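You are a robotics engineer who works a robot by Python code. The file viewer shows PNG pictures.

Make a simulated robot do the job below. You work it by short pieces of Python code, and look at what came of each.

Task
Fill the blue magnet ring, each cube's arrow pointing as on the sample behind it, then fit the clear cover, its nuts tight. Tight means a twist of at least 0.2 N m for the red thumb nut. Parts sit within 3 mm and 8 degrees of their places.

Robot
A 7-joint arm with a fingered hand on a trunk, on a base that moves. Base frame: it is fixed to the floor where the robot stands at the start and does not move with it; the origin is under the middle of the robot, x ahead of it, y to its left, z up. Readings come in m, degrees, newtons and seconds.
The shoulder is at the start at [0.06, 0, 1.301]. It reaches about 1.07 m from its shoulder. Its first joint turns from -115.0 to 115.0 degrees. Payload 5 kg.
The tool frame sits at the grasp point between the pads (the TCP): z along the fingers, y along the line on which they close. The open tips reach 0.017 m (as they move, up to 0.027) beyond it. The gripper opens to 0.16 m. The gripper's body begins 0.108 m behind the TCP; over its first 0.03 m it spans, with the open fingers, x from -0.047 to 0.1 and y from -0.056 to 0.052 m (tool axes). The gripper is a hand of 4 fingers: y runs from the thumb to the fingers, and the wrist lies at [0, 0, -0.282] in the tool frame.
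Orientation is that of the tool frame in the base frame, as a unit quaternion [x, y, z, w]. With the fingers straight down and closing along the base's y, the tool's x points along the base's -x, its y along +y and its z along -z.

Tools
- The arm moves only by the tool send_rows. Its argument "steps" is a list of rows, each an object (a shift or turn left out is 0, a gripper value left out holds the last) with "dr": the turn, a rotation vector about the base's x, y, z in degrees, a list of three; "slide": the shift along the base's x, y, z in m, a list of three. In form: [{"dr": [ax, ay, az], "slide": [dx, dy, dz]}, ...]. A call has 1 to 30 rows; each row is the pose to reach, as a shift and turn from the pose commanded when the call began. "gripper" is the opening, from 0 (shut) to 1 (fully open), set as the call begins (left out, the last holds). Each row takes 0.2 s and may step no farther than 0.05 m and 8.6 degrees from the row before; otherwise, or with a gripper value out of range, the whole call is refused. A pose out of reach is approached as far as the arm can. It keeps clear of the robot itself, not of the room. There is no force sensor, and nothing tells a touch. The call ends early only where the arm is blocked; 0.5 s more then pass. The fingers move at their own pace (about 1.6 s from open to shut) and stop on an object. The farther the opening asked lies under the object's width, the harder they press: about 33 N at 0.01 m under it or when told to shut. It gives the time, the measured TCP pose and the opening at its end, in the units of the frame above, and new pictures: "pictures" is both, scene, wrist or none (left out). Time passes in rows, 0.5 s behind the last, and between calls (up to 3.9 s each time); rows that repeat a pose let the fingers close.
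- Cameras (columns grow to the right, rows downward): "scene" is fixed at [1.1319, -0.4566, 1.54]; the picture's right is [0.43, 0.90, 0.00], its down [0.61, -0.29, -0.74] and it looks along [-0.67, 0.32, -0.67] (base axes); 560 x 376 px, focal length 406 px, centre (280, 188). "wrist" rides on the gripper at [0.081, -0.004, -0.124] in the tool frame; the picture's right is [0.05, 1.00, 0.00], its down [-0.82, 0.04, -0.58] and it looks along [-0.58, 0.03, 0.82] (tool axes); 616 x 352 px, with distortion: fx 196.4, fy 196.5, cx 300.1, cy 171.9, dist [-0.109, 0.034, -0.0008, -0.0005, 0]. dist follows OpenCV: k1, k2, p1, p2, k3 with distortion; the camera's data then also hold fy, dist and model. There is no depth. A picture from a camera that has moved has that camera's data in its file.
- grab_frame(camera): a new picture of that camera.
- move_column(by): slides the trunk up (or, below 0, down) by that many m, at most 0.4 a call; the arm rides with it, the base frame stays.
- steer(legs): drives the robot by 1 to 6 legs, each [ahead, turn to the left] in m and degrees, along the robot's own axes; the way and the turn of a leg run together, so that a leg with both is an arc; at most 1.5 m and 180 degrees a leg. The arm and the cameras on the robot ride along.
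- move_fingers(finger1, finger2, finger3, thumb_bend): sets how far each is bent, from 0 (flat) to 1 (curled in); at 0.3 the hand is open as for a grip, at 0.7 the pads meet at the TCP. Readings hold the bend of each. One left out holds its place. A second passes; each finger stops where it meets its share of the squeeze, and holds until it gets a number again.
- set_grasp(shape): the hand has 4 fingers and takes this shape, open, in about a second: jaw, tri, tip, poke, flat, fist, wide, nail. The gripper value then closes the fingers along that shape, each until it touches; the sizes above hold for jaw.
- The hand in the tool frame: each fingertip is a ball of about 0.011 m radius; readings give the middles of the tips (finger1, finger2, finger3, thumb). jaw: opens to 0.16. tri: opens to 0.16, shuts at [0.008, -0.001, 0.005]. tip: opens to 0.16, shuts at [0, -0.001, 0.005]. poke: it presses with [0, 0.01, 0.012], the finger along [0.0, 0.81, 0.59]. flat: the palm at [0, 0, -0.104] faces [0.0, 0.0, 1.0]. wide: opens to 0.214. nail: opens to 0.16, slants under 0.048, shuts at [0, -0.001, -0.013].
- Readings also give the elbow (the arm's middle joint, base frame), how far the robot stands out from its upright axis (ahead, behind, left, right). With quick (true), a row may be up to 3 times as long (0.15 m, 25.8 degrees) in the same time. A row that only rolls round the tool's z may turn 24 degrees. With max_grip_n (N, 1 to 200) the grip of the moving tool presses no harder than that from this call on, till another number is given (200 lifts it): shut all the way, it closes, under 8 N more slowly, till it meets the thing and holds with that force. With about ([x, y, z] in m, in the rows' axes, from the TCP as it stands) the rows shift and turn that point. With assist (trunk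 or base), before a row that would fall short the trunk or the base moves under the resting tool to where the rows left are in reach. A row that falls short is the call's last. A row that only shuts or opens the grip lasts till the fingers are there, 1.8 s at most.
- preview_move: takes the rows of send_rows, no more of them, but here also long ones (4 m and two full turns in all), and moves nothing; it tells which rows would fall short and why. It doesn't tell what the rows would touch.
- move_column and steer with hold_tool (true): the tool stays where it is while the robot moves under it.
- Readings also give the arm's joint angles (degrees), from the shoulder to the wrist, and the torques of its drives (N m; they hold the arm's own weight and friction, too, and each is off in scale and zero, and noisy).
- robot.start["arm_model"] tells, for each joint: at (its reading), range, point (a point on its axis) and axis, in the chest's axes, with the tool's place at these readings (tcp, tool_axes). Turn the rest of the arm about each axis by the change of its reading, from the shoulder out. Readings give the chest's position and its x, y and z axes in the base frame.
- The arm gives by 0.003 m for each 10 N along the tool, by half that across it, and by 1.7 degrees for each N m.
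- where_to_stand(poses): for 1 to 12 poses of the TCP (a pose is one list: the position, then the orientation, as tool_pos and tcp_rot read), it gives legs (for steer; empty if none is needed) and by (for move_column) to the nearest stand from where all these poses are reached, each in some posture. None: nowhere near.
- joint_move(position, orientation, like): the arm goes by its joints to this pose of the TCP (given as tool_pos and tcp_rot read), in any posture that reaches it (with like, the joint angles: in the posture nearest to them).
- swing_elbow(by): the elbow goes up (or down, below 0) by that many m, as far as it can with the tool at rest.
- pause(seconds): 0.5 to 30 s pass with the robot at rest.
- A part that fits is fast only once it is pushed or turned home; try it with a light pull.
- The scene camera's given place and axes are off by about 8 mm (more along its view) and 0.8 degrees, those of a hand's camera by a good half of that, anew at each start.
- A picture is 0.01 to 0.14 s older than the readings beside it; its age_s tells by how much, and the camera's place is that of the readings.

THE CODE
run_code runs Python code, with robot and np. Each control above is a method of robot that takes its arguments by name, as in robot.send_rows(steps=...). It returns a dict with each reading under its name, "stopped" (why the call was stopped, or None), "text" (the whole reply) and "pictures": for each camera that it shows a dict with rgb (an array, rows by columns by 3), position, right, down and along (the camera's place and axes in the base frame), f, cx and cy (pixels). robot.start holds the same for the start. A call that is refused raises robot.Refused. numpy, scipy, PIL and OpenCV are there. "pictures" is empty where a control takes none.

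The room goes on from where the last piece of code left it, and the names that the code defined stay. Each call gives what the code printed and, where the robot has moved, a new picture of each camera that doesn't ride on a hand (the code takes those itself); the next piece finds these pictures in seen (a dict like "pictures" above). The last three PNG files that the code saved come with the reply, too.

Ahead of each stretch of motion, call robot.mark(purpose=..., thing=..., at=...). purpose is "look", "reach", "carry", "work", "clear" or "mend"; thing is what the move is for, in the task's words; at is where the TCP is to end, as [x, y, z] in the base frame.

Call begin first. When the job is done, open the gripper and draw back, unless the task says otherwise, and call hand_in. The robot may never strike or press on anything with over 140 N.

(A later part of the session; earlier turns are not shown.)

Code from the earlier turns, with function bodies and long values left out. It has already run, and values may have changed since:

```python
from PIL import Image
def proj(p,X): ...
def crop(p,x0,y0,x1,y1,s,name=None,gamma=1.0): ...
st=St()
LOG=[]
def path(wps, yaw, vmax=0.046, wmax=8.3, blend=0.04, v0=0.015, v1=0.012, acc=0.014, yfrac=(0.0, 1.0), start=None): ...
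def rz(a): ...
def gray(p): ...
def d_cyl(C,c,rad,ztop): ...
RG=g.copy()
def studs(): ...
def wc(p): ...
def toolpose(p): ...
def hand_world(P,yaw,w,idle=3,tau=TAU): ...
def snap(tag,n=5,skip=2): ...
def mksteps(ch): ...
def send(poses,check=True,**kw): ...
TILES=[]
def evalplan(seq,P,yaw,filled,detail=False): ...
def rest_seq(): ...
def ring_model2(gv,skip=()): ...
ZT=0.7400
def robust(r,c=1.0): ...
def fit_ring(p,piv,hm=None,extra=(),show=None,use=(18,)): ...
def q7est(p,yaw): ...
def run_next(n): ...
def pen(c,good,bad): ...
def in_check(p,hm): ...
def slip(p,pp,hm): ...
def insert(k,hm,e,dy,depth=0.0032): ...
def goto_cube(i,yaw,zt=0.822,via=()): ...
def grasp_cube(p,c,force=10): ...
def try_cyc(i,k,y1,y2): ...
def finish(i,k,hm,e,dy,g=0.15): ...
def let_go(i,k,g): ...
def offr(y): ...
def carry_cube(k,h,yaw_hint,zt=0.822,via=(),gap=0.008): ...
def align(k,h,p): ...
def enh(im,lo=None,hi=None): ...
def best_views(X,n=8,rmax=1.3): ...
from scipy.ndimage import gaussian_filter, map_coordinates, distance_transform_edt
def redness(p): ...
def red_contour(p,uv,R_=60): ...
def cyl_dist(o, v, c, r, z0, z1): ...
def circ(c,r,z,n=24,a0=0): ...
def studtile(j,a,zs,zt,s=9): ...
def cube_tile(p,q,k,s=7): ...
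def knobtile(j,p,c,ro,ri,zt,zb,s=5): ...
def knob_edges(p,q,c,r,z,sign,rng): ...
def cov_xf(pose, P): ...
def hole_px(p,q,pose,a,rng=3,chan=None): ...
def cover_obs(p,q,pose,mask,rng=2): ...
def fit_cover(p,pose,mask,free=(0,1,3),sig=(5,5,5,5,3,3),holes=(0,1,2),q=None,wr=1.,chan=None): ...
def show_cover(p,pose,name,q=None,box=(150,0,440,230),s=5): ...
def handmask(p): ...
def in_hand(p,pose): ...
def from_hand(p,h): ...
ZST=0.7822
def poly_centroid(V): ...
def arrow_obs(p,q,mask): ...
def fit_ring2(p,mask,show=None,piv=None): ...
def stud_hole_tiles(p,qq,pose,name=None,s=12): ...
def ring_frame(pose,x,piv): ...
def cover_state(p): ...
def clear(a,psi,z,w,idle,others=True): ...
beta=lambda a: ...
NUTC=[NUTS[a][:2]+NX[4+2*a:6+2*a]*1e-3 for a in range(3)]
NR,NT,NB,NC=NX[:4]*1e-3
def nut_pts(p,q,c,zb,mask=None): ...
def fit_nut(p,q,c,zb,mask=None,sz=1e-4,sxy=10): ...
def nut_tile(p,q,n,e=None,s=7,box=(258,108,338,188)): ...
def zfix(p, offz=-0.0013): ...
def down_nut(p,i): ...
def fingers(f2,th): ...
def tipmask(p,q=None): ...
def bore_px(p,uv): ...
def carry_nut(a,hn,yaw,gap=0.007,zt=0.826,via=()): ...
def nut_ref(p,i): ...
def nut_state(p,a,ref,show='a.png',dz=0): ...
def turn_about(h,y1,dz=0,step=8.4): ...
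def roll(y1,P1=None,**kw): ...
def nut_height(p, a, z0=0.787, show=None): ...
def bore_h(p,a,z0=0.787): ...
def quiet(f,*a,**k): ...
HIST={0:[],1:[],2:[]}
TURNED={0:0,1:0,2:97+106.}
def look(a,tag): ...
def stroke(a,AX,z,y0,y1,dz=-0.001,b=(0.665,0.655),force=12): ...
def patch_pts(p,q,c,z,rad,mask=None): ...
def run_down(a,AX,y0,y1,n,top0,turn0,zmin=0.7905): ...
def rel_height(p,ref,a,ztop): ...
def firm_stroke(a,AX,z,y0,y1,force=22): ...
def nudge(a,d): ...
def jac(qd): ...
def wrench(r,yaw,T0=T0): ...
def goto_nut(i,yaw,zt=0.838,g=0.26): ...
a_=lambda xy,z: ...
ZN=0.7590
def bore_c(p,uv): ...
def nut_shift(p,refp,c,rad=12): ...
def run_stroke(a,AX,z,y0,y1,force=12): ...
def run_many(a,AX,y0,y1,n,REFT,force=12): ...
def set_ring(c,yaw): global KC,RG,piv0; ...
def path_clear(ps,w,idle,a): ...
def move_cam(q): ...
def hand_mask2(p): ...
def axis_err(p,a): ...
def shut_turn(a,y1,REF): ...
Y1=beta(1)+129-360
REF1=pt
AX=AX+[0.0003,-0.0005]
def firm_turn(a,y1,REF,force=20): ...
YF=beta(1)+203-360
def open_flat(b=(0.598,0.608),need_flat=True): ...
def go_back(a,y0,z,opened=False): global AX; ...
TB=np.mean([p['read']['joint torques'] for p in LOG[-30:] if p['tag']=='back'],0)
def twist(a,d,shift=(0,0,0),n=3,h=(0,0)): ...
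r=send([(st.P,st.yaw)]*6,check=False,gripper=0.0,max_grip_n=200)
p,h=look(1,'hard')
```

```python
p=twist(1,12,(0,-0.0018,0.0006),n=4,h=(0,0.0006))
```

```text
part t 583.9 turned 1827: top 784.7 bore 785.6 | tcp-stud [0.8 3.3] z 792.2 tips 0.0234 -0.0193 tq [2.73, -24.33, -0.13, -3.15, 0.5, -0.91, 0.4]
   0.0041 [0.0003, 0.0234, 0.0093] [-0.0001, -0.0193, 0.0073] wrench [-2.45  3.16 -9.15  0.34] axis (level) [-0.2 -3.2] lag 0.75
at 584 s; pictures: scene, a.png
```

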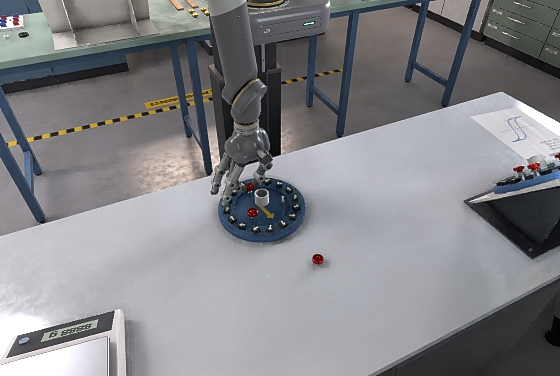

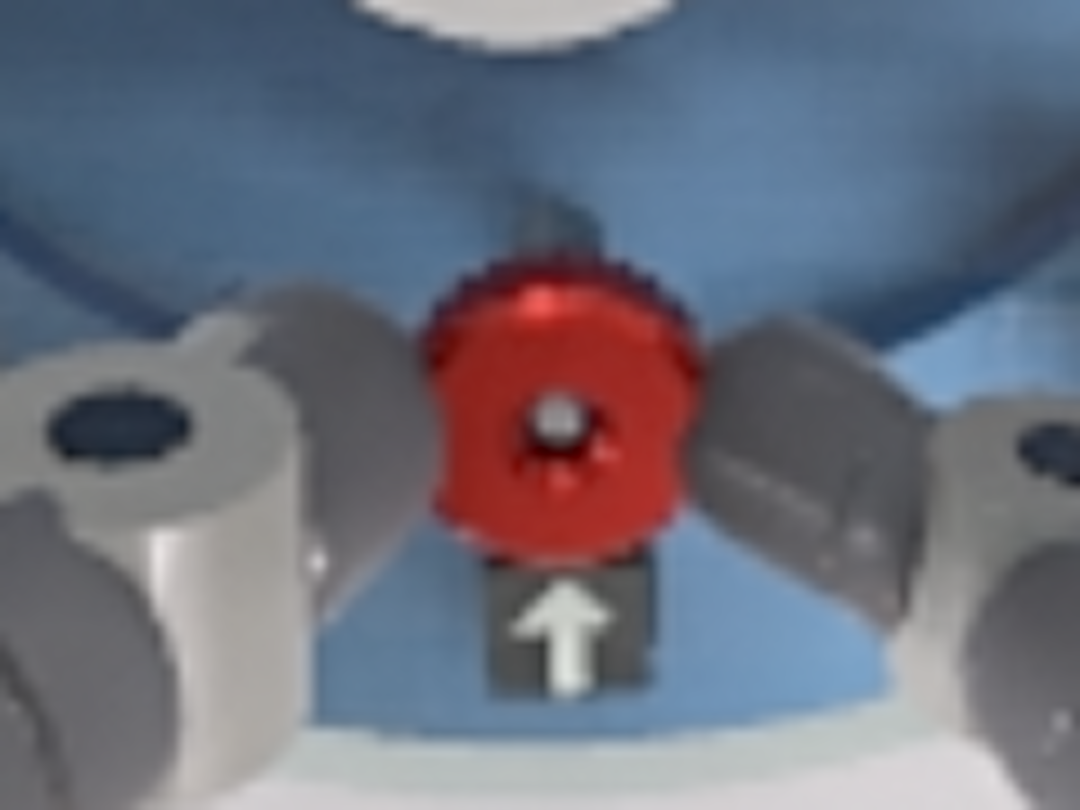

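```python
p=twist(1,5,(0,0,0),n=2,h=(0,0.0024));fit_ring2(p,hand_mask2(p),piv=np.r_[studs()[1],ZST]);
```

```text
part t 584.6 turned 1832: top 784.4 bore 785.5 | tcp-stud [1.1 3.4] z 792.3 tips 0.0234 -0.0193 tq [2.98, -22.53, -0.96, -2.12, 0.59, -0.9, 0.32]
   0.0041 [0.0003, 0.0234, 0.0093] [-0.0001, -0.0193, 0.0073] wrench [ -0.52   3.47 -12.36   0.27] axis (level) [-0.3 -3.3] lag 0.67
  ring [ 1.78  0.11  2.1   0.06  0.07 -0.25] sd [0.25 0.34 0.19 0.15 0.18 0.15] arrows 3 rms 0.22 rim 34
at 585 s; pictures: scene, a.png
```

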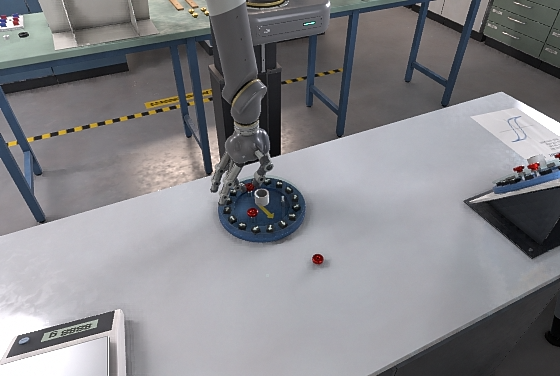

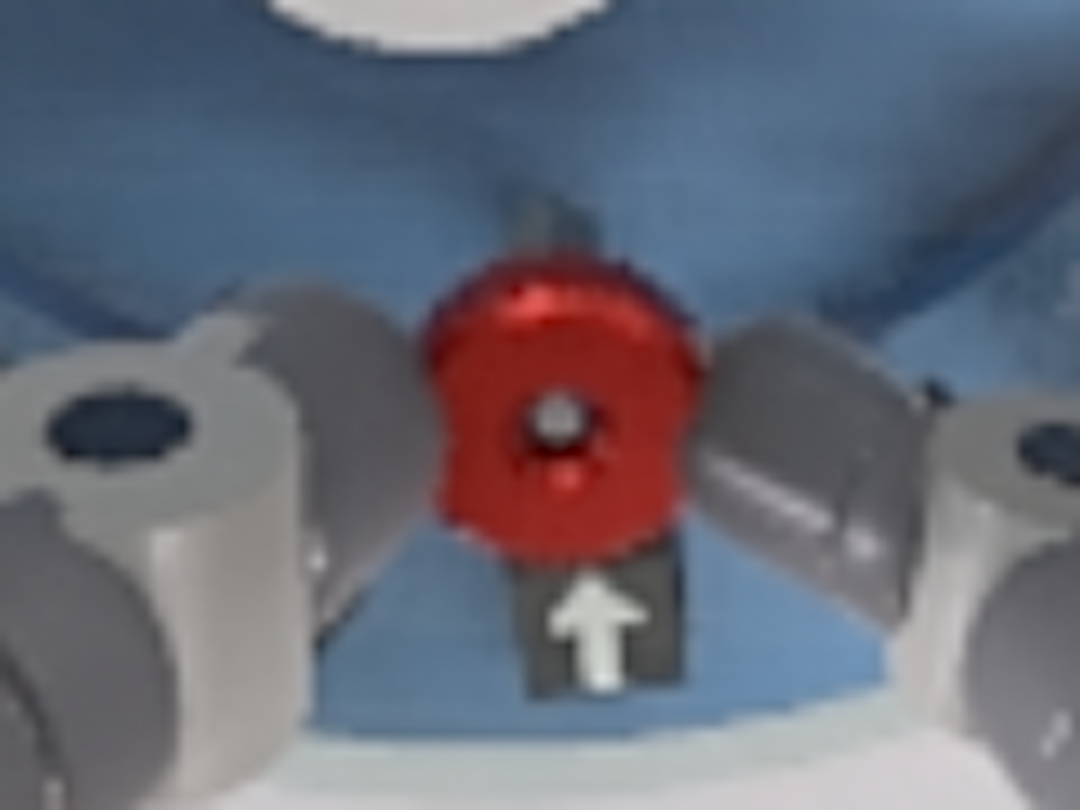

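```python
p=twist(1,9,(0,0,0.0003),n=3,h=(0,0.0024));fit_ring2(p,hand_mask2(p),piv=np.r_[studs()[1],ZST]);
```

```text
part t 585.5 turned 1841: top 784.2 bore 785.8 | tcp-stud [1.6 3.4] z 792.2 tips 0.0234 -0.0193 tq [2.68, -23.5, -0.06, -2.48, 0.54, -0.7, 0.33]
   0.0041 [0.0003, 0.0234, 0.0093] [-0.0001, -0.0193, 0.0073] wrench [-2.04  2.16 -9.87  0.28] axis (level) [-0.2 -3.6] lag 0.72
  ring [ 1.06 -1.45  1.07  0.07  0.07 -0.11] sd [0.24 0.31 0.2  0.14 0.17 0.14] arrows 4 rms 0.27 rim 33
at 586 s; pictures: scene, a.png
```

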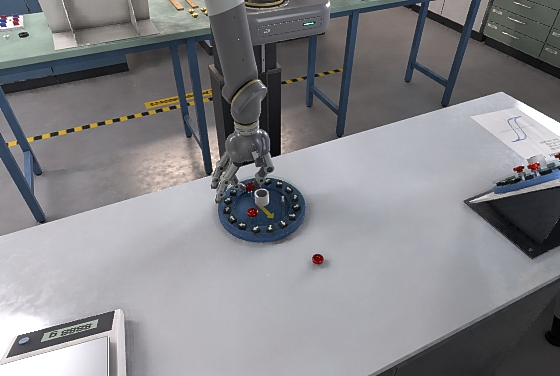

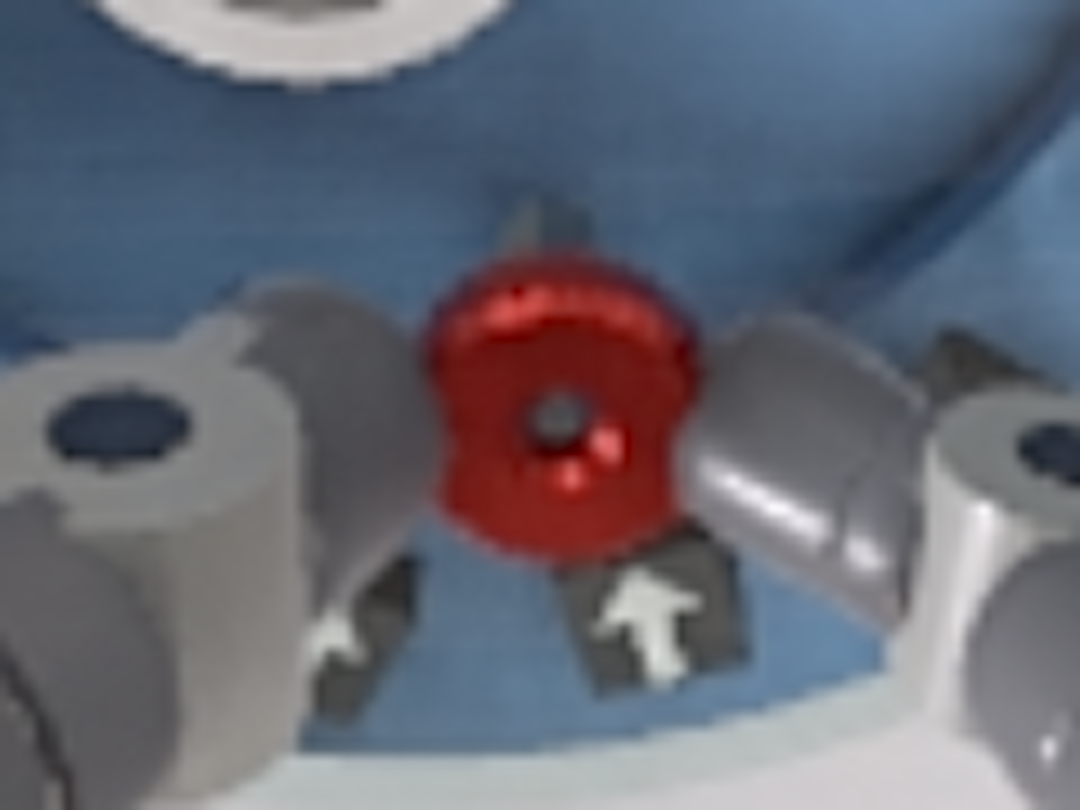

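```python
def knurl(p,a,top=0.7838):
    q=p['q'];S_=studs()[a];y=p['cmd'][1];n,rms,e=fit_nut(p,q,S_,top-NT,tipmask(p,q));G=gray(p);out=[]
    t=np.radians(np.arange(-55,55.1,0.5));ang=np.radians(y+180)+t
    for z in(-0.0008,-0.002,-0.004,-0.006,-0.007):
        uv=proj(q,np.c_[n[0]+0.0134*np.cos(ang),n[1]+0.0134*np.sin(ang),np.full(len(t),top+z)]);v=map_coordinates(G,[uv[:,1],uv[:,0]],order=3);v=v-gaussian_filter(v,12);out.append(v*np.hanning(len(t)))
    return t,np.array(out)
L=[p for p in LOG[-6:] if 'q' in p];Ns=np.arange(16,70)
import matplotlib;matplotlib.use('Agg');import matplotlib.pyplot as plt
fig,ax=plt.subplots(2,1,figsize=(12,8))
for j,p in enumerate(L):
    t,V=knurl(p,1);F=np.array([[np.sum(v*np.exp(-1j*N*t)) for N in Ns] for v in V]);ax[0].plot(Ns,np.abs(F).sum(0),label='%s %.0f'%(p['tag'],p['cmd'][1]));ax[1].plot(np.degrees(t),V[1]+j*15)
ax[0].legend();fig.savefig('a.png',dpi=90)
Image.fromarray(np.hstack([crop(p,280,130,326,165,9,gamma=.6) for p in L[-4:]])).save('b.png')
```

```text
Traceback (most recent call last):
  File "code174", line 8, in <module>
    import matplotlib;matplotlib.use('Agg');import matplotlib.pyplot as plt
    ^^^^^^^^^^^^^^^^^
ModuleNotFoundError: No module named 'matplotlib'
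at 586 s; pictures: none, as the robot has not moved
```

```python
L=[p for p in LOG[-6:] if 'q' in p];Ns=np.arange(20,66,2);print(Ns)
FF=[]
for j,p in enumerate(L):
    t,V=knurl(p,1);F=np.array([[np.sum(v*np.exp(-1j*N*t)) for N in Ns] for v in V]);FF.append(F);print(p['tag'],round(p['cmd'][1]),np.round(np.abs(F).sum(0)/10).astype(int))
Image.fromarray(np.hstack([crop(p,280,130,326,165,9,gamma=.6) for p in L[-4:]])).save('b.png')
```

```text
[20 22 24 26 28 30 32 34 36 38 40 42 44 46 48 50 52 54 56 58 60 62 64]
hard 210 [36 55 58 28 34 52 41 29 37 33 19 17 24 21 12  8  8  6  7  6  3  3  4]
part 198 [42 45 30 35 58 62 46 34 33 28 22 19 15 13 11  9  8  5  3  3  5  6  5]
hard 198 [60 58 45 37 33 28 23 22 28 23 14 12 15 15 11  8  6  4  4  5  5  4  4]
part 186 [79 78 67 53 50 55 55 46 35 27 22 19 14 12 10  8  7  6  3  4  6  5  4]
part 181 [68 72 65 55 57 61 54 41 27 18 22 23 20 14 10  8  8  7  5  5  5  4  4]
part 172 [46 46 52 52 42 43 44 35 24 15 17 18 16 13 11  9  8  6  4  4  4  3  3]
at 586 s; pictures: b.png
```

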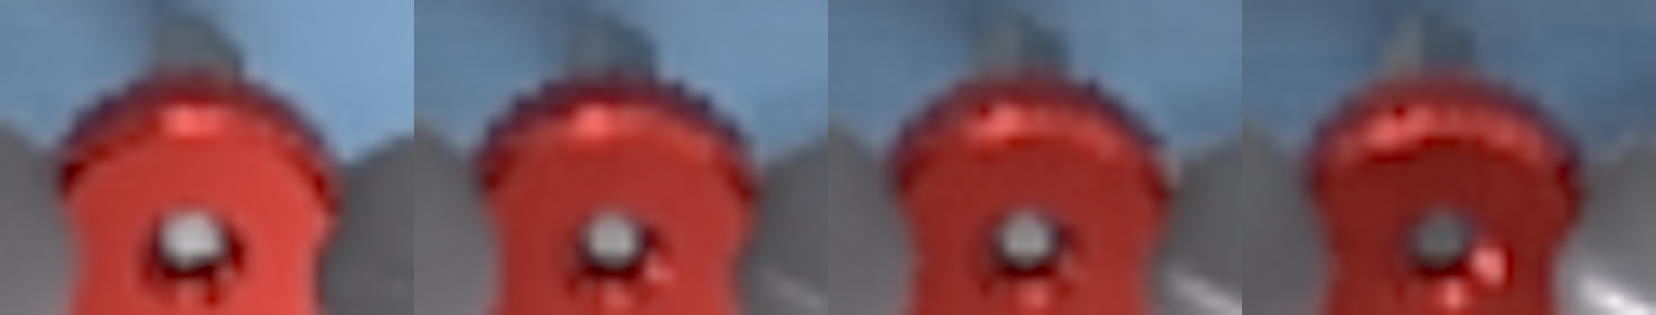

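```python
lag=lambda p:toolpose(p)[1]-p['cmd'][1]
print('free turns',np.round([lag(p) for p in LOG[-60:] if p['tag']=='turn'],2));print('parts',[(p['tag'],round(lag(p),2),p['read']['joint torques'][6]) for p in LOG if p['tag'] in('part','hard','hold')])
p=twist(1,6,(0,0,0.0018),n=3,h=(0,0.0024))
```

```text
free turns [ 0.04 -0.09 -0.01 -0.18 -0.45  0.17  0.13 -0.1  -0.56 -0.25 -0.31  0.02 -0.24 -0.44 -0.25 -0.31  0.3  -0.45 -0.22  0.1  -0.11]
parts [('part', np.float64(0.04), 0.12), ('part', np.float64(-0.26), 0.07), ('part', np.float64(0.44), 0.23), ('part', np.float64(0.27), 0.26), ('hold', np.float64(0.33), 0.21), ('hard', np.float64(-0.11), 0.07), ('hard', np.float64(-0.26), -0.06), ('part', np.float64(1.0), 0.38), ('part', np.float64(1.09), 0.51), ('hard', np.float64(-0.02), -0.07), ('part', np.float64(0.55), 0.2), ('hard', np.float64(0.38), 0.06), ('part', np.float64(0.75), 0.4), ('part', np.float64(0.67), 0.32), ('part', np.float64(0.72), 0.33)]
part t 586.4 turned 1847: top 783.4 bore 785.0 | tcp-stud [1.6 3.1] z 792.2 tips 0.0234 -0.0193 tq [3.47, -24.8, -1.01, -2.2, 0.78, -0.91, 0.45]
   0.0041 [0.0003, 0.0234, 0.0093] [-0.0001, -0.0193, 0.0073] wrench [-1.23  3.8  -5.54  0.41] axis (level) [ 0.1 -3.5] lag 0.97
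at 586 s; pictures: scene, a.png
```

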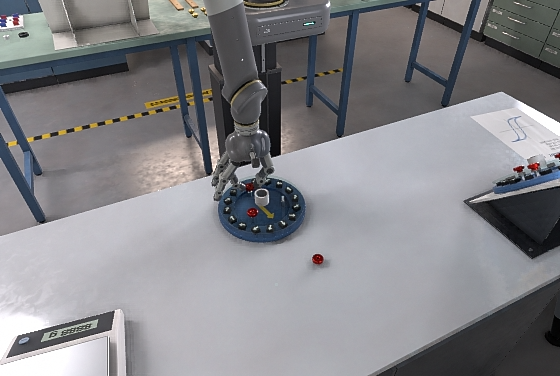

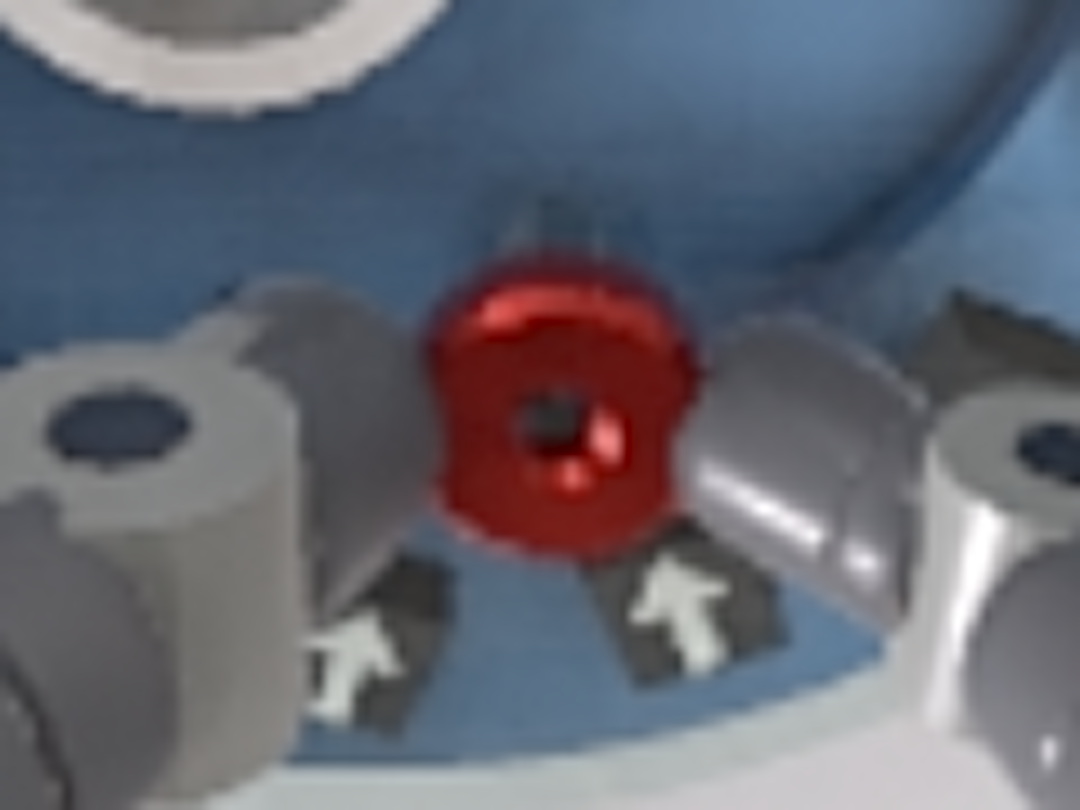

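```python
robot.mark(purpose='clear',thing='red thumb nut',at=[float(v) for v in st.P+[0,0,0.045]])
r=send([(st.P,st.yaw)],check=False,gripper=0.26);st.g=0.26;print(r['time'],r['width'],r['fingertips']);p,h=look(1,'done');crop(p,180,40,440,240,5,'b.png',gamma=.8)
assert r['fingertips'][1][1]>0.027 and r['fingertips'][3][1]<-0.028
plan=[(a_(st.P,0.838),st.yaw),(a_(NUTC[2],0.82),125),(a_(NUTC[2],0.76),125),(a_(studs()[0],0.826),95),(a_(studs()[0],0.79),95),(a_(studs()[0],0.79),21),(a_(studs()[0],0.79),122)]
txt=robot.preview_move(steps=mksteps(plan))['text'];print(txt[:200]);assert 'every row is in reach' in txt
def goto_nut(i,yaw,zt=0.838):
    hp=np.r_[NUTC[i]+[0.0008,0.001],ZN+0.023];robot.mark(purpose='reach',thing='red thumb nut',at=[float(hp[0]),float(hp[1]),ZN])
    ps=path([np.r_[st.P[:2],zt],np.r_[hp[:2],zt-0.004],hp],yaw,blend=0.022,yfrac=(0.16,0.92),v0=0.008,v1=0.008,acc=0.011,wmax=8.0)
    print('clear',path_clear(ps[2:],0.04,3,1));r=send(ps);print('nut',i,'t',r['time'],'q',r['joint angles'],r['bend']);p=snap('hovn%d'%i,5,3);q=wc(p)
    n,rms,e=fit_nut(p,q,NUTC[i],ZT);print('  seen',n,'off map',np.round((n[:2]-NUTC[i])*1e3,1),'rms %.2f'%rms,len(e),'tcp-cmd',np.round((toolpose(p)[0]-st.P)*1e3,1),np.round((np.array(r['tool_pos'])-st.P)*1e3,1))
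    return p,n
hp=np.r_[NUTC[2],0.782];ps=path([np.r_[st.P[:2],0.842],np.r_[hp[:2],0.838],hp],125.,blend=0.022,yfrac=(0.16,0.92),v0=0.008,v1=0.008,acc=0.011,wmax=8.0);print(path_clear(ps[2:],0.04,3,1))
```

```text
587.9 0.0449 [[0.0301, 0.1204, -0.012], [0.0001, 0.0331, 0.0055], [-0.0297, 0.1242, -0.0134], [0.0003, -0.0348, 0.004]]
done t 587.9 turned 1847: top 782.9 bore 784.3 | tcp-stud [1.7 0.8] z 790.1 tips 0.0331 -0.0348 tq [1.45, -25.27, 1.45, 0.22, 0.19, -0.15, 0.05]
every row is in reach
fingertips at the last pose, as now bent (base frame): [[0.323, -0.191, 0.801], [0.382, -0.118, 0.783], [0.289, -0.141, 0.803], [0.44, -0.082, 0.785]]
[23.7 39.2 37.7]
at 588 s; pictures: scene, b.png
```

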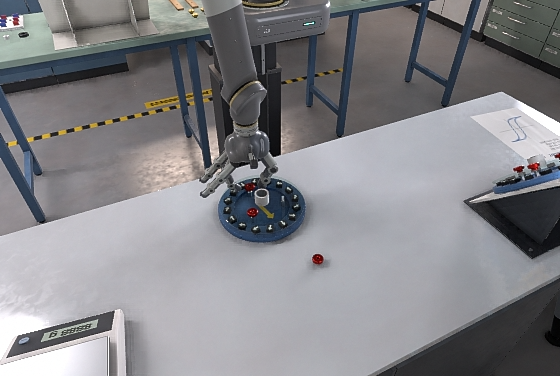

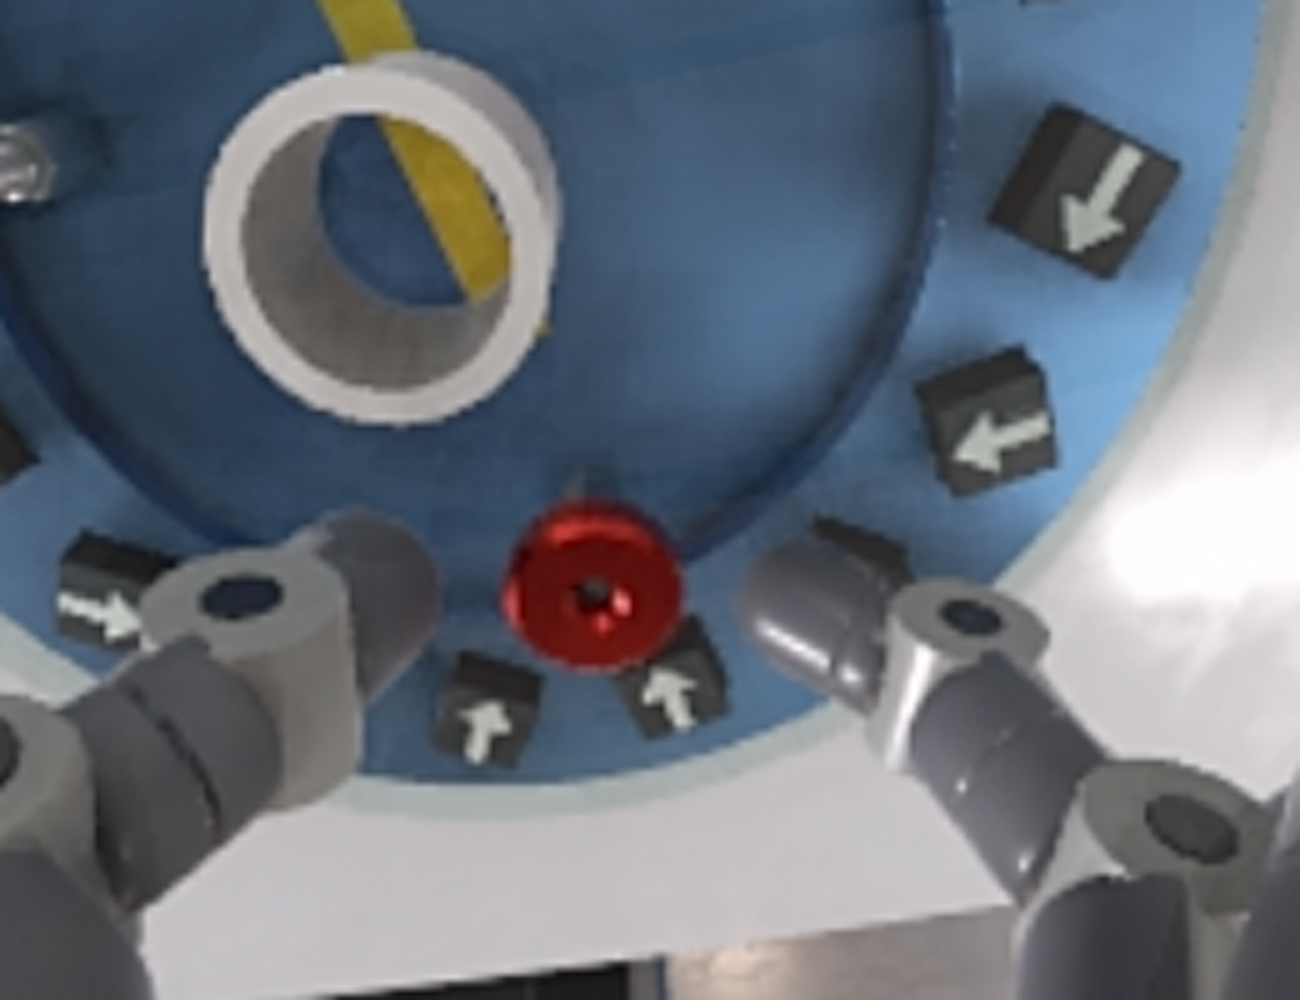

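```python
def disc_clear(P,y,w=0.04,idle=3):
    C,r_=hand_world(P,y,w,idle,tau=0);return round(float((d_cyl(C,RG[:2],0.121,0.7695)-r_).min()*1e3),1)
print(disc_clear(np.r_[NUTC[2],0.759],160.));assert disc_clear(np.r_[NUTC[2],0.759],160.)>15
pn,n=goto_nut(2,160.,zt=0.842)
assert np.linalg.norm(n[:2]-NUTC[2])<0.004
pn1=down_nut(pn,2);print(pn['read']['joint torques'])
```

```text
33.0
clear [23.6 39.3 37.7]
nut 2 t 590.7 q [-6.7, 69.3, -23.2, 89.4, 35.8, 36.4, 57.8] [0.02, 0.6, 0.02, 0.59]
  seen [ 0.6191 -0.1073  0.74  ] off map [0.8 0.3] rms 0.38 87 tcp-cmd [ 0.2 -0.1 -1. ] [-0.9  0.9 -2.2]
shift [ -0.1573  -1.0329 -21.4649]
  w 0.037 tq [1.29, -34.44, -5.17, -5.67, 0.28, -0.18, 0.03] z 0.7595720581631251 0.7595180752527766 0.7606 nut rel [-0.72 -1.77] rms 0.39 free z 0.7372329000740301 [[0.0297, 0.1255, -0.0149], [0.0007, 0.0288, 0.0056], [-0.0293, 0.1238, -0.015], [0.0007, -0.0311, 0.0044]]
[1.5, -34.74, -5.32, -5.69, 0.21, -0.15, 0.01]
at 592 s; pictures: scene, a.png
```

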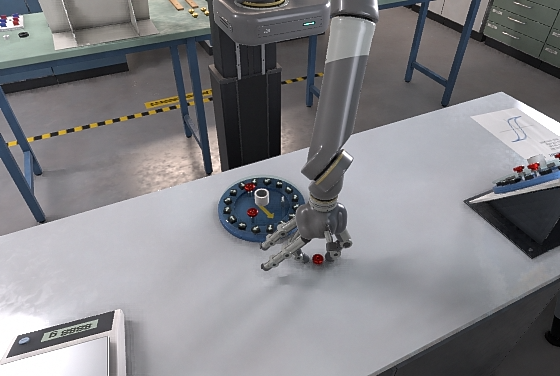

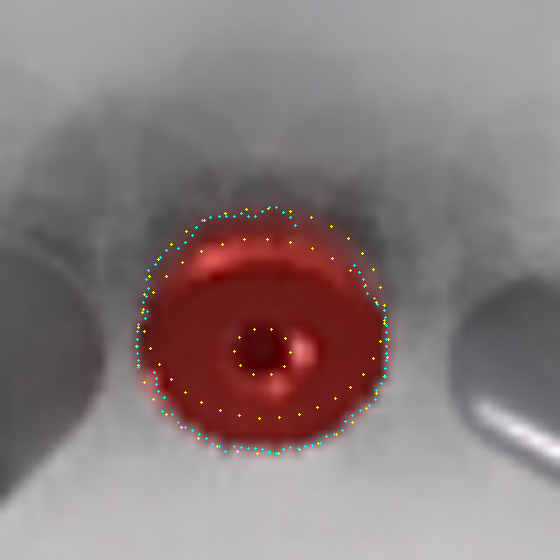

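```python
r=send([(st.P+np.r_[rz(st.yaw)@[-0.0009,-0.0011],-0.0007],st.yaw)]);print(r['joint torques'],r['tool_pos'])
r=send([(st.P,st.yaw)],check=False,gripper=0.04,max_grip_n=10);st.g=0.04;print(r['time'],r['width'],r['bend'],r['fingertips'],r['joint torques'],r['tool_pos'])
pn2=snap('gripn2',6,3);ref=nut_ref(pn2,2);print(ref['h']*1e3,ref['rms'],ref['c'],zfix(pn2)[1][2],bore_c(pn2,ref['c'])-ref['c'])
Image.fromarray(np.hstack([crop(pn1,258,118,338,188,10,gamma=0.7),crop(pn2,258,118,338,188,10,gamma=0.7)])).save('a.png')
```

```text
[1.63, -34.27, -5.22, -5.64, 0.26, -0.21, -0.01] [0.6192, -0.1082, 0.7593]
594.1 0.0206 [0.15, 0.64, 0.13, 0.65] [[0.0302, 0.1084, -0.0032], [0.0005, 0.0223, 0.0054], [-0.0301, 0.1114, -0.004], [-0.0002, -0.0217, 0.0038]] [0.78, -34.64, -5.64, -5.48, 0.1, -0.11, 0.03] [0.6188, -0.1082, 0.7588]
[  1.0331   0.4809 -18.8903] 0.4277393729508382 [297.8548 160.4696] 0.7588863701936581 [ 0.4697 -0.1825]
at 594 s; pictures: scene, a.png
```

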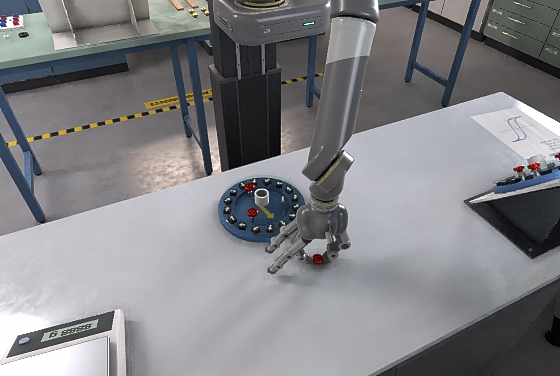

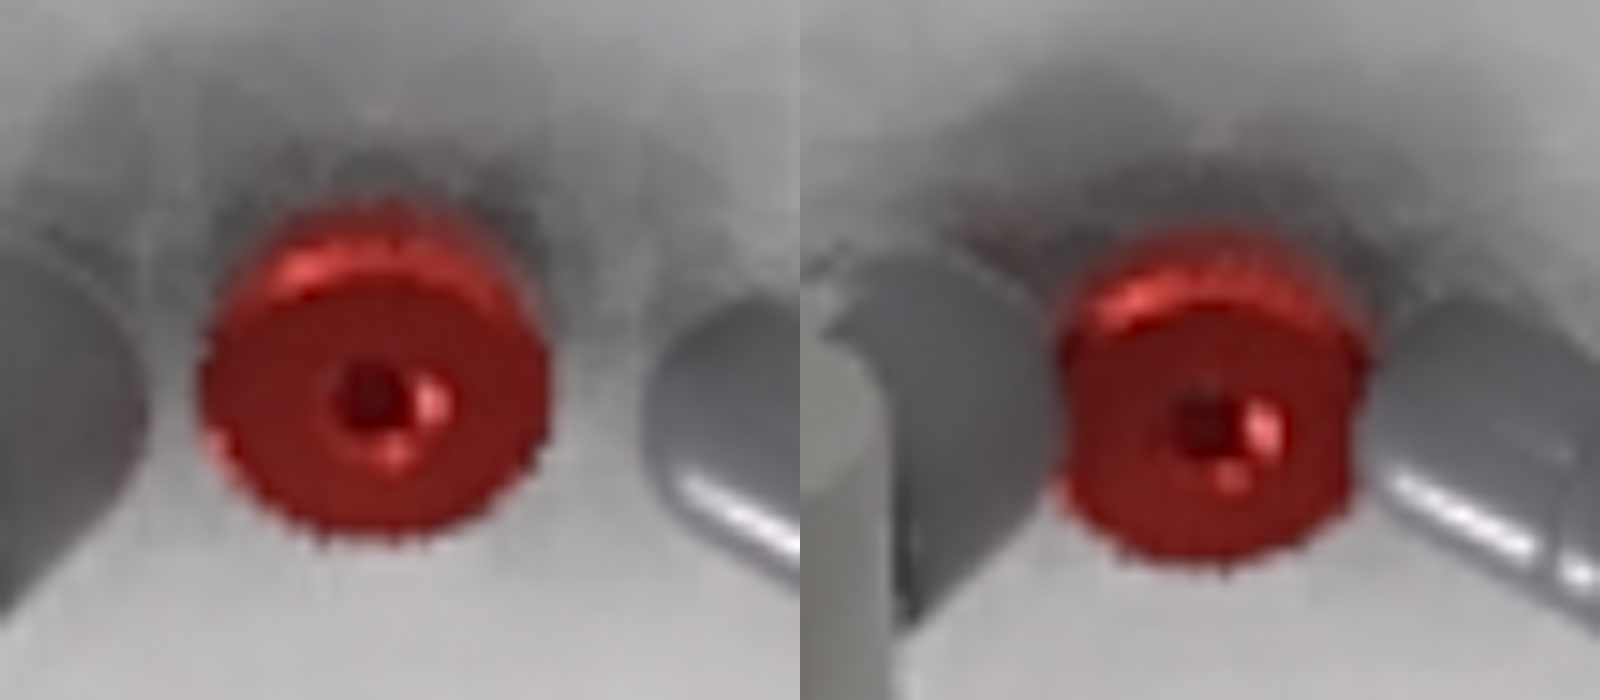

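```python
YF=beta(0)+203-360;Y0=beta(0)+230-360;Y1=beta(0)+129-360;print(YF,Y0,Y1)
hn=ref['h'];hp=np.r_[studs()[0]-rz(YF)@hn[:2],ZST+0.007-hn[2]]-offr(YF)
ps=path([np.r_[st.P[:2],0.832],np.r_[hp[:2],0.832],hp],YF,blend=0.035,yfrac=(0.10,0.88),v0=0.008,v1=0.005,acc=0.009);c=path_clear(ps,0.024,3,0);print(c,min(disc_clear(P,y,0.024) for P,y in ps));assert c[:2].min()>5
ps1=carry_nut(0,hn,YF,zt=0.832)
e,h1=nut_state(ps1,0,ref);print('silhouette',rz(-YF)@(studs()[0]-fit_nut(ps1,ps1['q'],studs()[0],ZST-e[2],tipmask(ps1,ps1['q']))[0][:2])*1e3)
crop(ps1,100,0,500,280,4,'b.png',gamma=0.8)
```

```text
94.85259557886616 121.85259557886616 20.852595578866158
[14.7 17.   5.7] 22.8
t 597.1 q [-4.9, 55.8, -20.7, 127.9, 91.5, 20.1, 65.9] [0.26, 0.64, 0.27, 0.65] [[0.0301, 0.0958, 0.0038], [0.0005, 0.0223, 0.0054], [-0.0301, 0.0947, 0.0037], [-0.0002, -0.0217, 0.0038]] [0.88, -26.71, -3.71, -1.18, 0.08, -0.04, -0.03]
  ring [ 4.08  1.3   0.03  0.17 -0.03 -0.12] sd [0.39 0.37 0.27 0.25 0.18 0.18] arrows 2 rms 0.14 rim 32
  hovs0: stud-nut (level mm) [-0.87 -0.61] gap 7.40 shift px [0.22 0.15] in hand [  1.1    0.72 -18.89] tcp [ 0.4103 -0.101   0.8085] off [-2.5 -1.3 -1.3] yaw 95.0
silhouette [-0.4447  0.1969]
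at 597 s; pictures: scene, a.png, b.png
```

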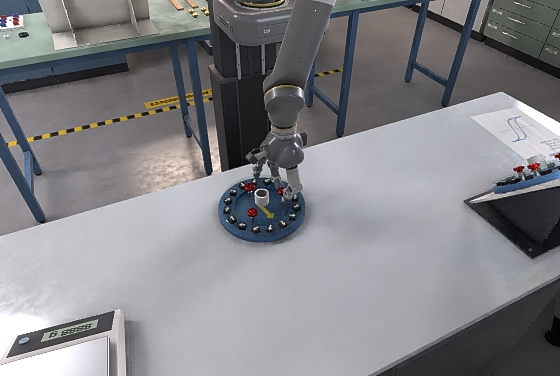

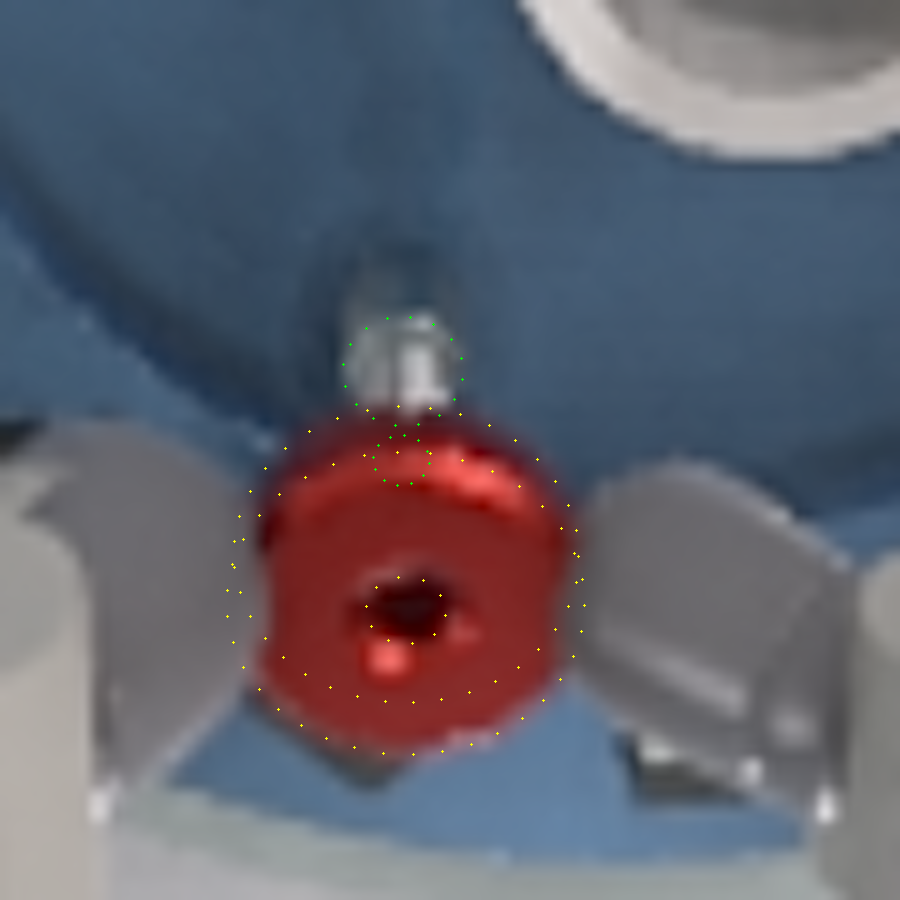

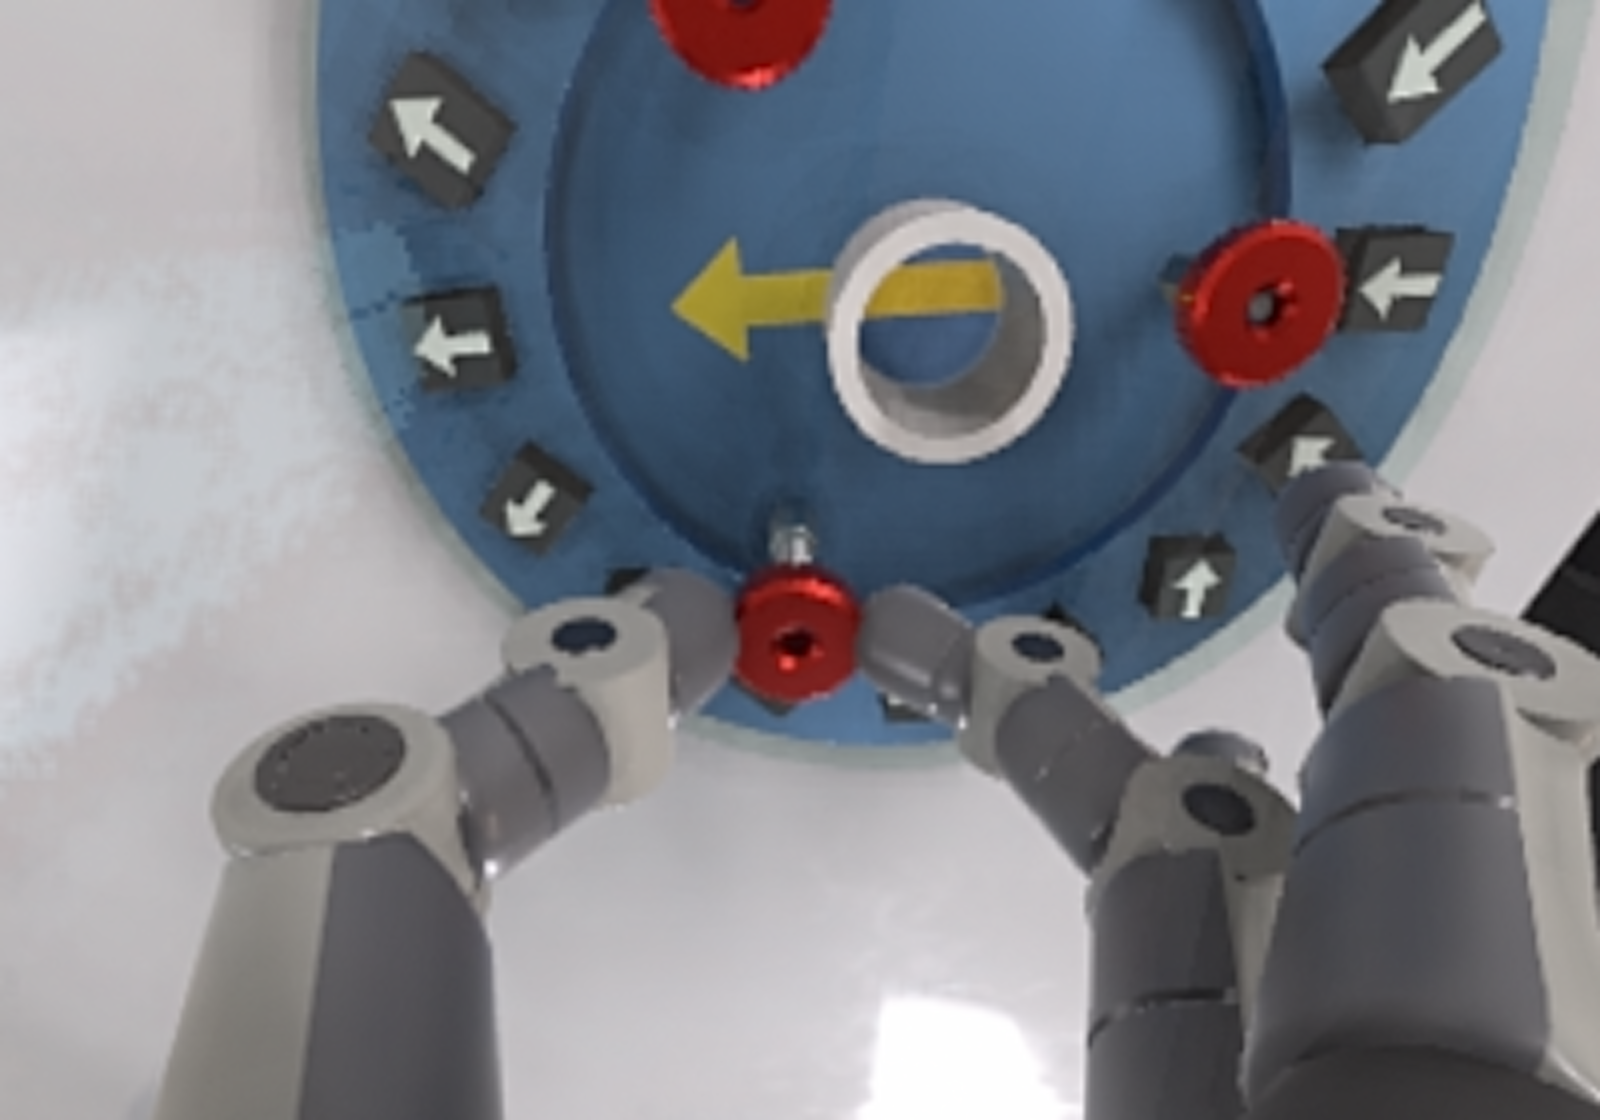

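```python
t1=st.P+np.r_[rz(st.yaw)@[-0.0007,-0.0007],-0.0058]
r=send([(np.r_[t1[:2],st.P[2]-0.0027],st.yaw),(t1+[0,0,0.0008],st.yaw),(t1,st.yaw)]);print(r['joint torques'])
ps2=snap('mouths0',8,3);e,h1=nut_state(ps2,0,ref)
```

```text
[0.69, -26.84, -3.62, -0.65, 0.1, -0.17, 0.06]
  ring [ 1.53 -0.1   1.35  0.03 -0.08 -0.01] sd [0.39 0.37 0.26 0.25 0.17 0.18] arrows 2 rms 0.11 rim 34
  mouths0: stud-nut (level mm) [-0.16 -0.66] gap 1.82 shift px [0.23 0.16] in hand [  1.09   0.71 -18.89] tcp [ 0.4104 -0.1017  0.8029] off [-3.2 -1.4 -1.1] yaw 95.1
at 598 s; pictures: scene, a.png
```

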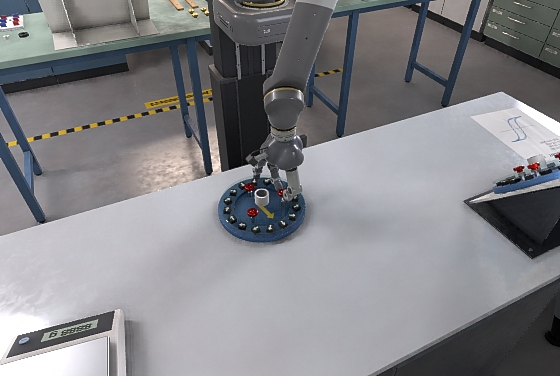

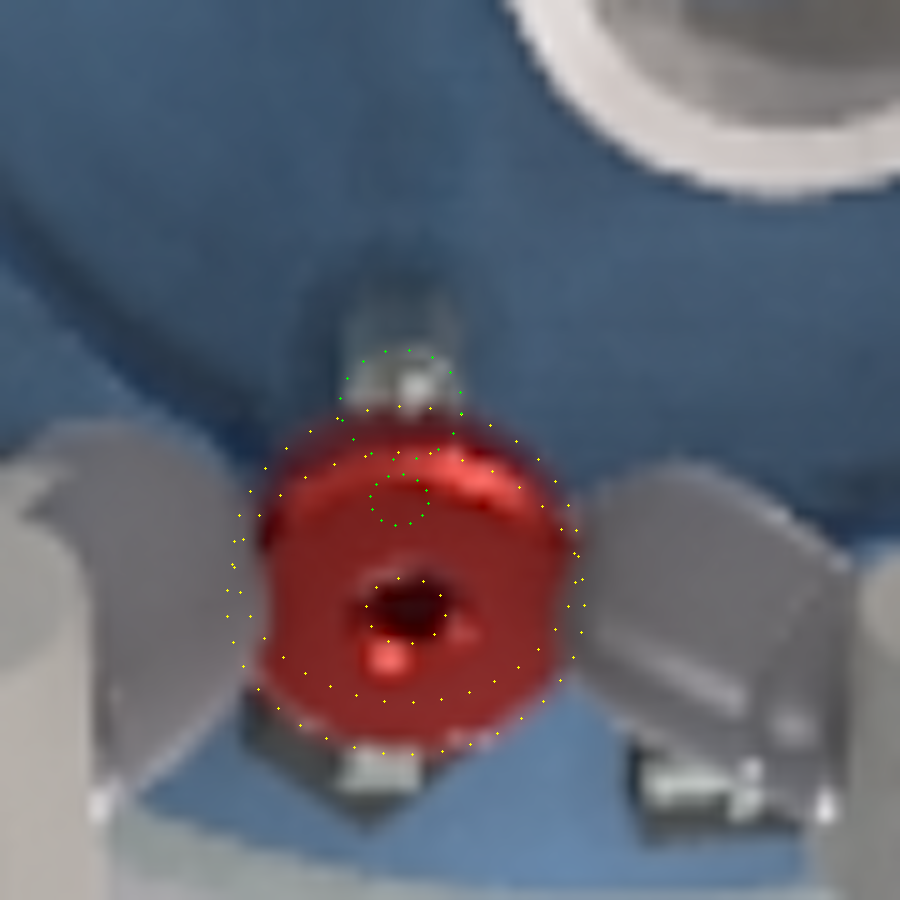

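```python
t1=st.P+np.r_[rz(st.yaw)@[-0.0001,-0.0007],0];tq0=ps2['read']['joint torques'][1]
r=send([(t1+[0,0,-d],st.yaw) for d in(0.0004,0.0016,0.0032,0.0046)]);print(r['joint torques'])
ps3=snap('ins0',6,3);e,h1=nut_state(ps3,0,ref)
sh=bore_c(ps3,ref['c'])-bore_c(ps2,ref['c']);print(sh)
if np.abs(sh).max()<0.7 and e[2]>0.002 and r['joint torques'][1]-tq0<1.6:
    t1=st.P+np.r_[e[:2]*0.5,0];D=0.0086-e[2]+0.0011
    r=send([(t1+[0,0,-D*f],st.yaw) for f in(0.3,0.65,0.88,1)]);print(r['joint torques'])
    ps4=snap('ins0',6,3);e,h1=nut_state(ps4,0,ref);quiet(nut_height,ps4,0);print('bore z',bore_h(ps4,0))
```

```text
[1.02, -26.51, -3.5, -1.06, 0.23, 0.06, 0.02]
  ring [ 3.09  0.93  0.95  0.15 -0.07 -0.04] sd [0.4  0.37 0.26 0.25 0.17 0.18] arrows 2 rms 0.15 rim 33
  ins0: stud-nut (level mm) [-0.38  0.08] gap -2.91 shift px [0.02 0.19] in hand [  1.17   0.56 -18.89] tcp [ 0.4109 -0.1015  0.7982] off [-3.3 -1.2 -1.2] yaw 94.9
[-0.2149  0.0232]
[0.27, -26.1, -2.09, -1.21, 0.2, 0.42, 0.08]
  ring [ 2.88  0.38  0.6   0.12 -0.06 -0.05] sd [0.39 0.37 0.25 0.25 0.17 0.17] arrows 2 rms 0.13 rim 32
  ins0: stud-nut (level mm) [0.07 0.04] gap -8.21 shift px [0.26 0.53] in hand [  1.47   0.74 -18.89] tcp [ 0.4112 -0.1022  0.7929] off [-3.1 -1.7  0.2] yaw 95.0
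bore z (np.float64(0.7884), array([0.4223, 0.0095]))
at 600 s; pictures: scene, a.png
```

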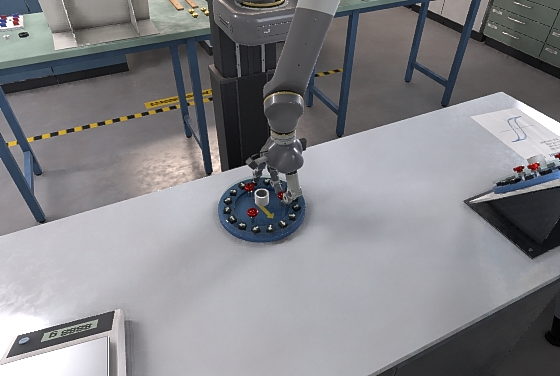

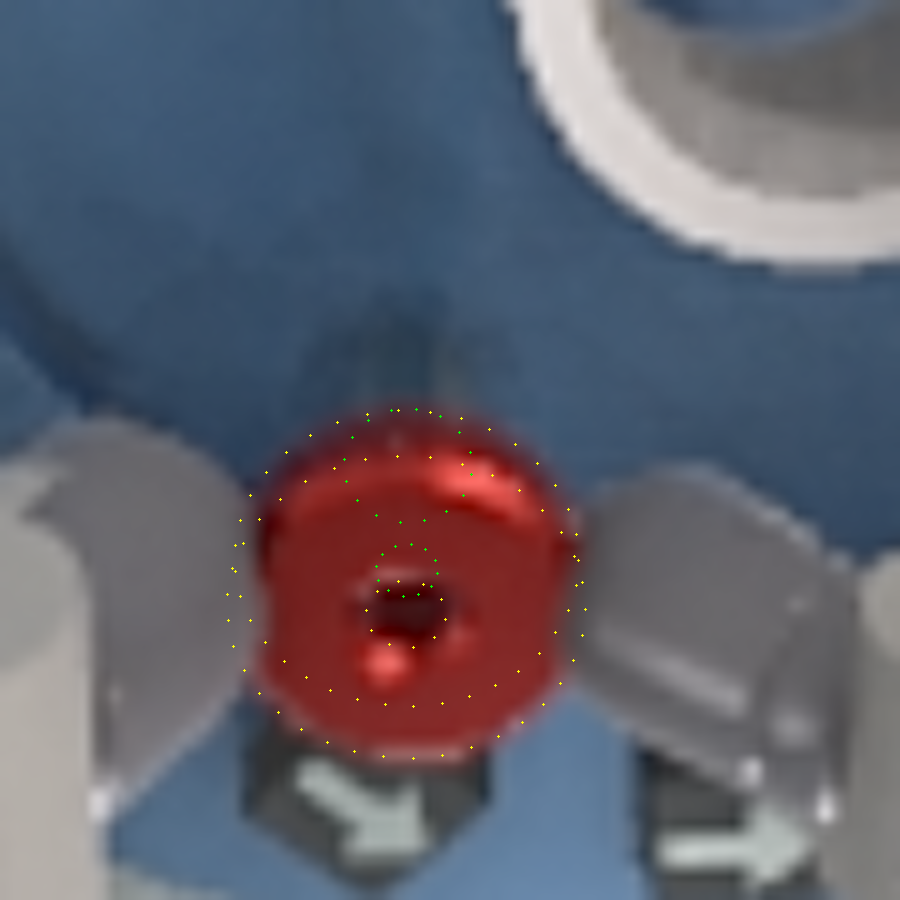

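```python
robot.mark(purpose='work',thing='red thumb nut (screw it down clockwise)',at=[float(studs()[0][0]),float(studs()[0][1]),0.79])
Y1=beta(0)+130.5-360;Y0=beta(0)+231-360;TILES.clear()
AX=st.P[:2]-axis_err(ps4,0)*0.5;print((AX-studs()[0])*1e3,axis_err(ps4,0)*1e3)
r=roll(Y1,np.r_[AX,st.P[2]]);TURNED[0]=YF-Y1;pt,h=look(0,'turn');REF0=pt;print(axis_err(pt,0)*1e3,r['joint angles']);assert np.linalg.norm(axis_err(pt,0))<0.0025
try:
    pb=go_back(0,Y0,0.7932);print(pb['read']['joint angles']);pt=shut_turn(0,Y1,REF0);print(pt['read']['joint angles'],pt['read']['joint torques'])
finally:
    Image.fromarray(np.hstack([crop(LOG[-2],200,50,470,230,3.3,gamma=.8),crop(LOG[-1],170,50,440,230,3.3,gamma=.8)])).save('a.png');TILES.clear()
```

```text
[3.5638 0.4504] [ 0.7821 -0.7153]
turn t 601.5 turned 72: top 789.1 bore 788.5 | tcp-stud [-0.7 -0.8] z 792.7 tips 0.021 -0.0232 tq [-0.07, -26.14, 1.0, -1.62, 0.06, 0.79, 0.01]
[ 0.1509 -0.4473] [4.9, 55.9, -10.7, 127.0, 105.6, 10.5, 125.6]
  fingers not yet open [0.08, 0.59, 0.11, 0.6] [[0.0298, 0.1176, -0.0085], [0.0007, 0.0321, 0.006], [-0.0301, 0.115, -0.0072], [0.0004, -0.0324, 0.0036]]
  fingers not yet open [0.08, 0.59, 0.04, 0.6] [[0.0304, 0.1164, -0.0079], [0.0007, 0.0321, 0.006], [-0.0302, 0.1212, -0.0112], [0.0004, -0.0324, 0.0036]]
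  fingers not yet open [0.08, 0.59, 0.07, 0.6] [[0.0295, 0.1157, -0.0058], [0.0007, 0.0321, 0.006], [-0.0302, 0.1167, -0.0085], [0.0004, -0.0324, 0.0036]]
Traceback (most recent call last):
  File "code183", line 6, in <module>
    pb=go_back(0,Y0,0.7932);print(pb['read']['joint angles']);pt=shut_turn(0,Y1,REF0);print(pt['read']['joint angles'],pt['read']['joint torques'])
  File "code168", line 10, in go_back
    if not opened: open_flat(need_flat=wide)
                   ~~~~~~~~~^^^^^^^^^^^^^^^^
  File "code168", line 6, in open_flat
    raise RuntimeError('fingers do not open')
RuntimeError: fingers do not open
at 605 s; pictures: scene, a.png
```

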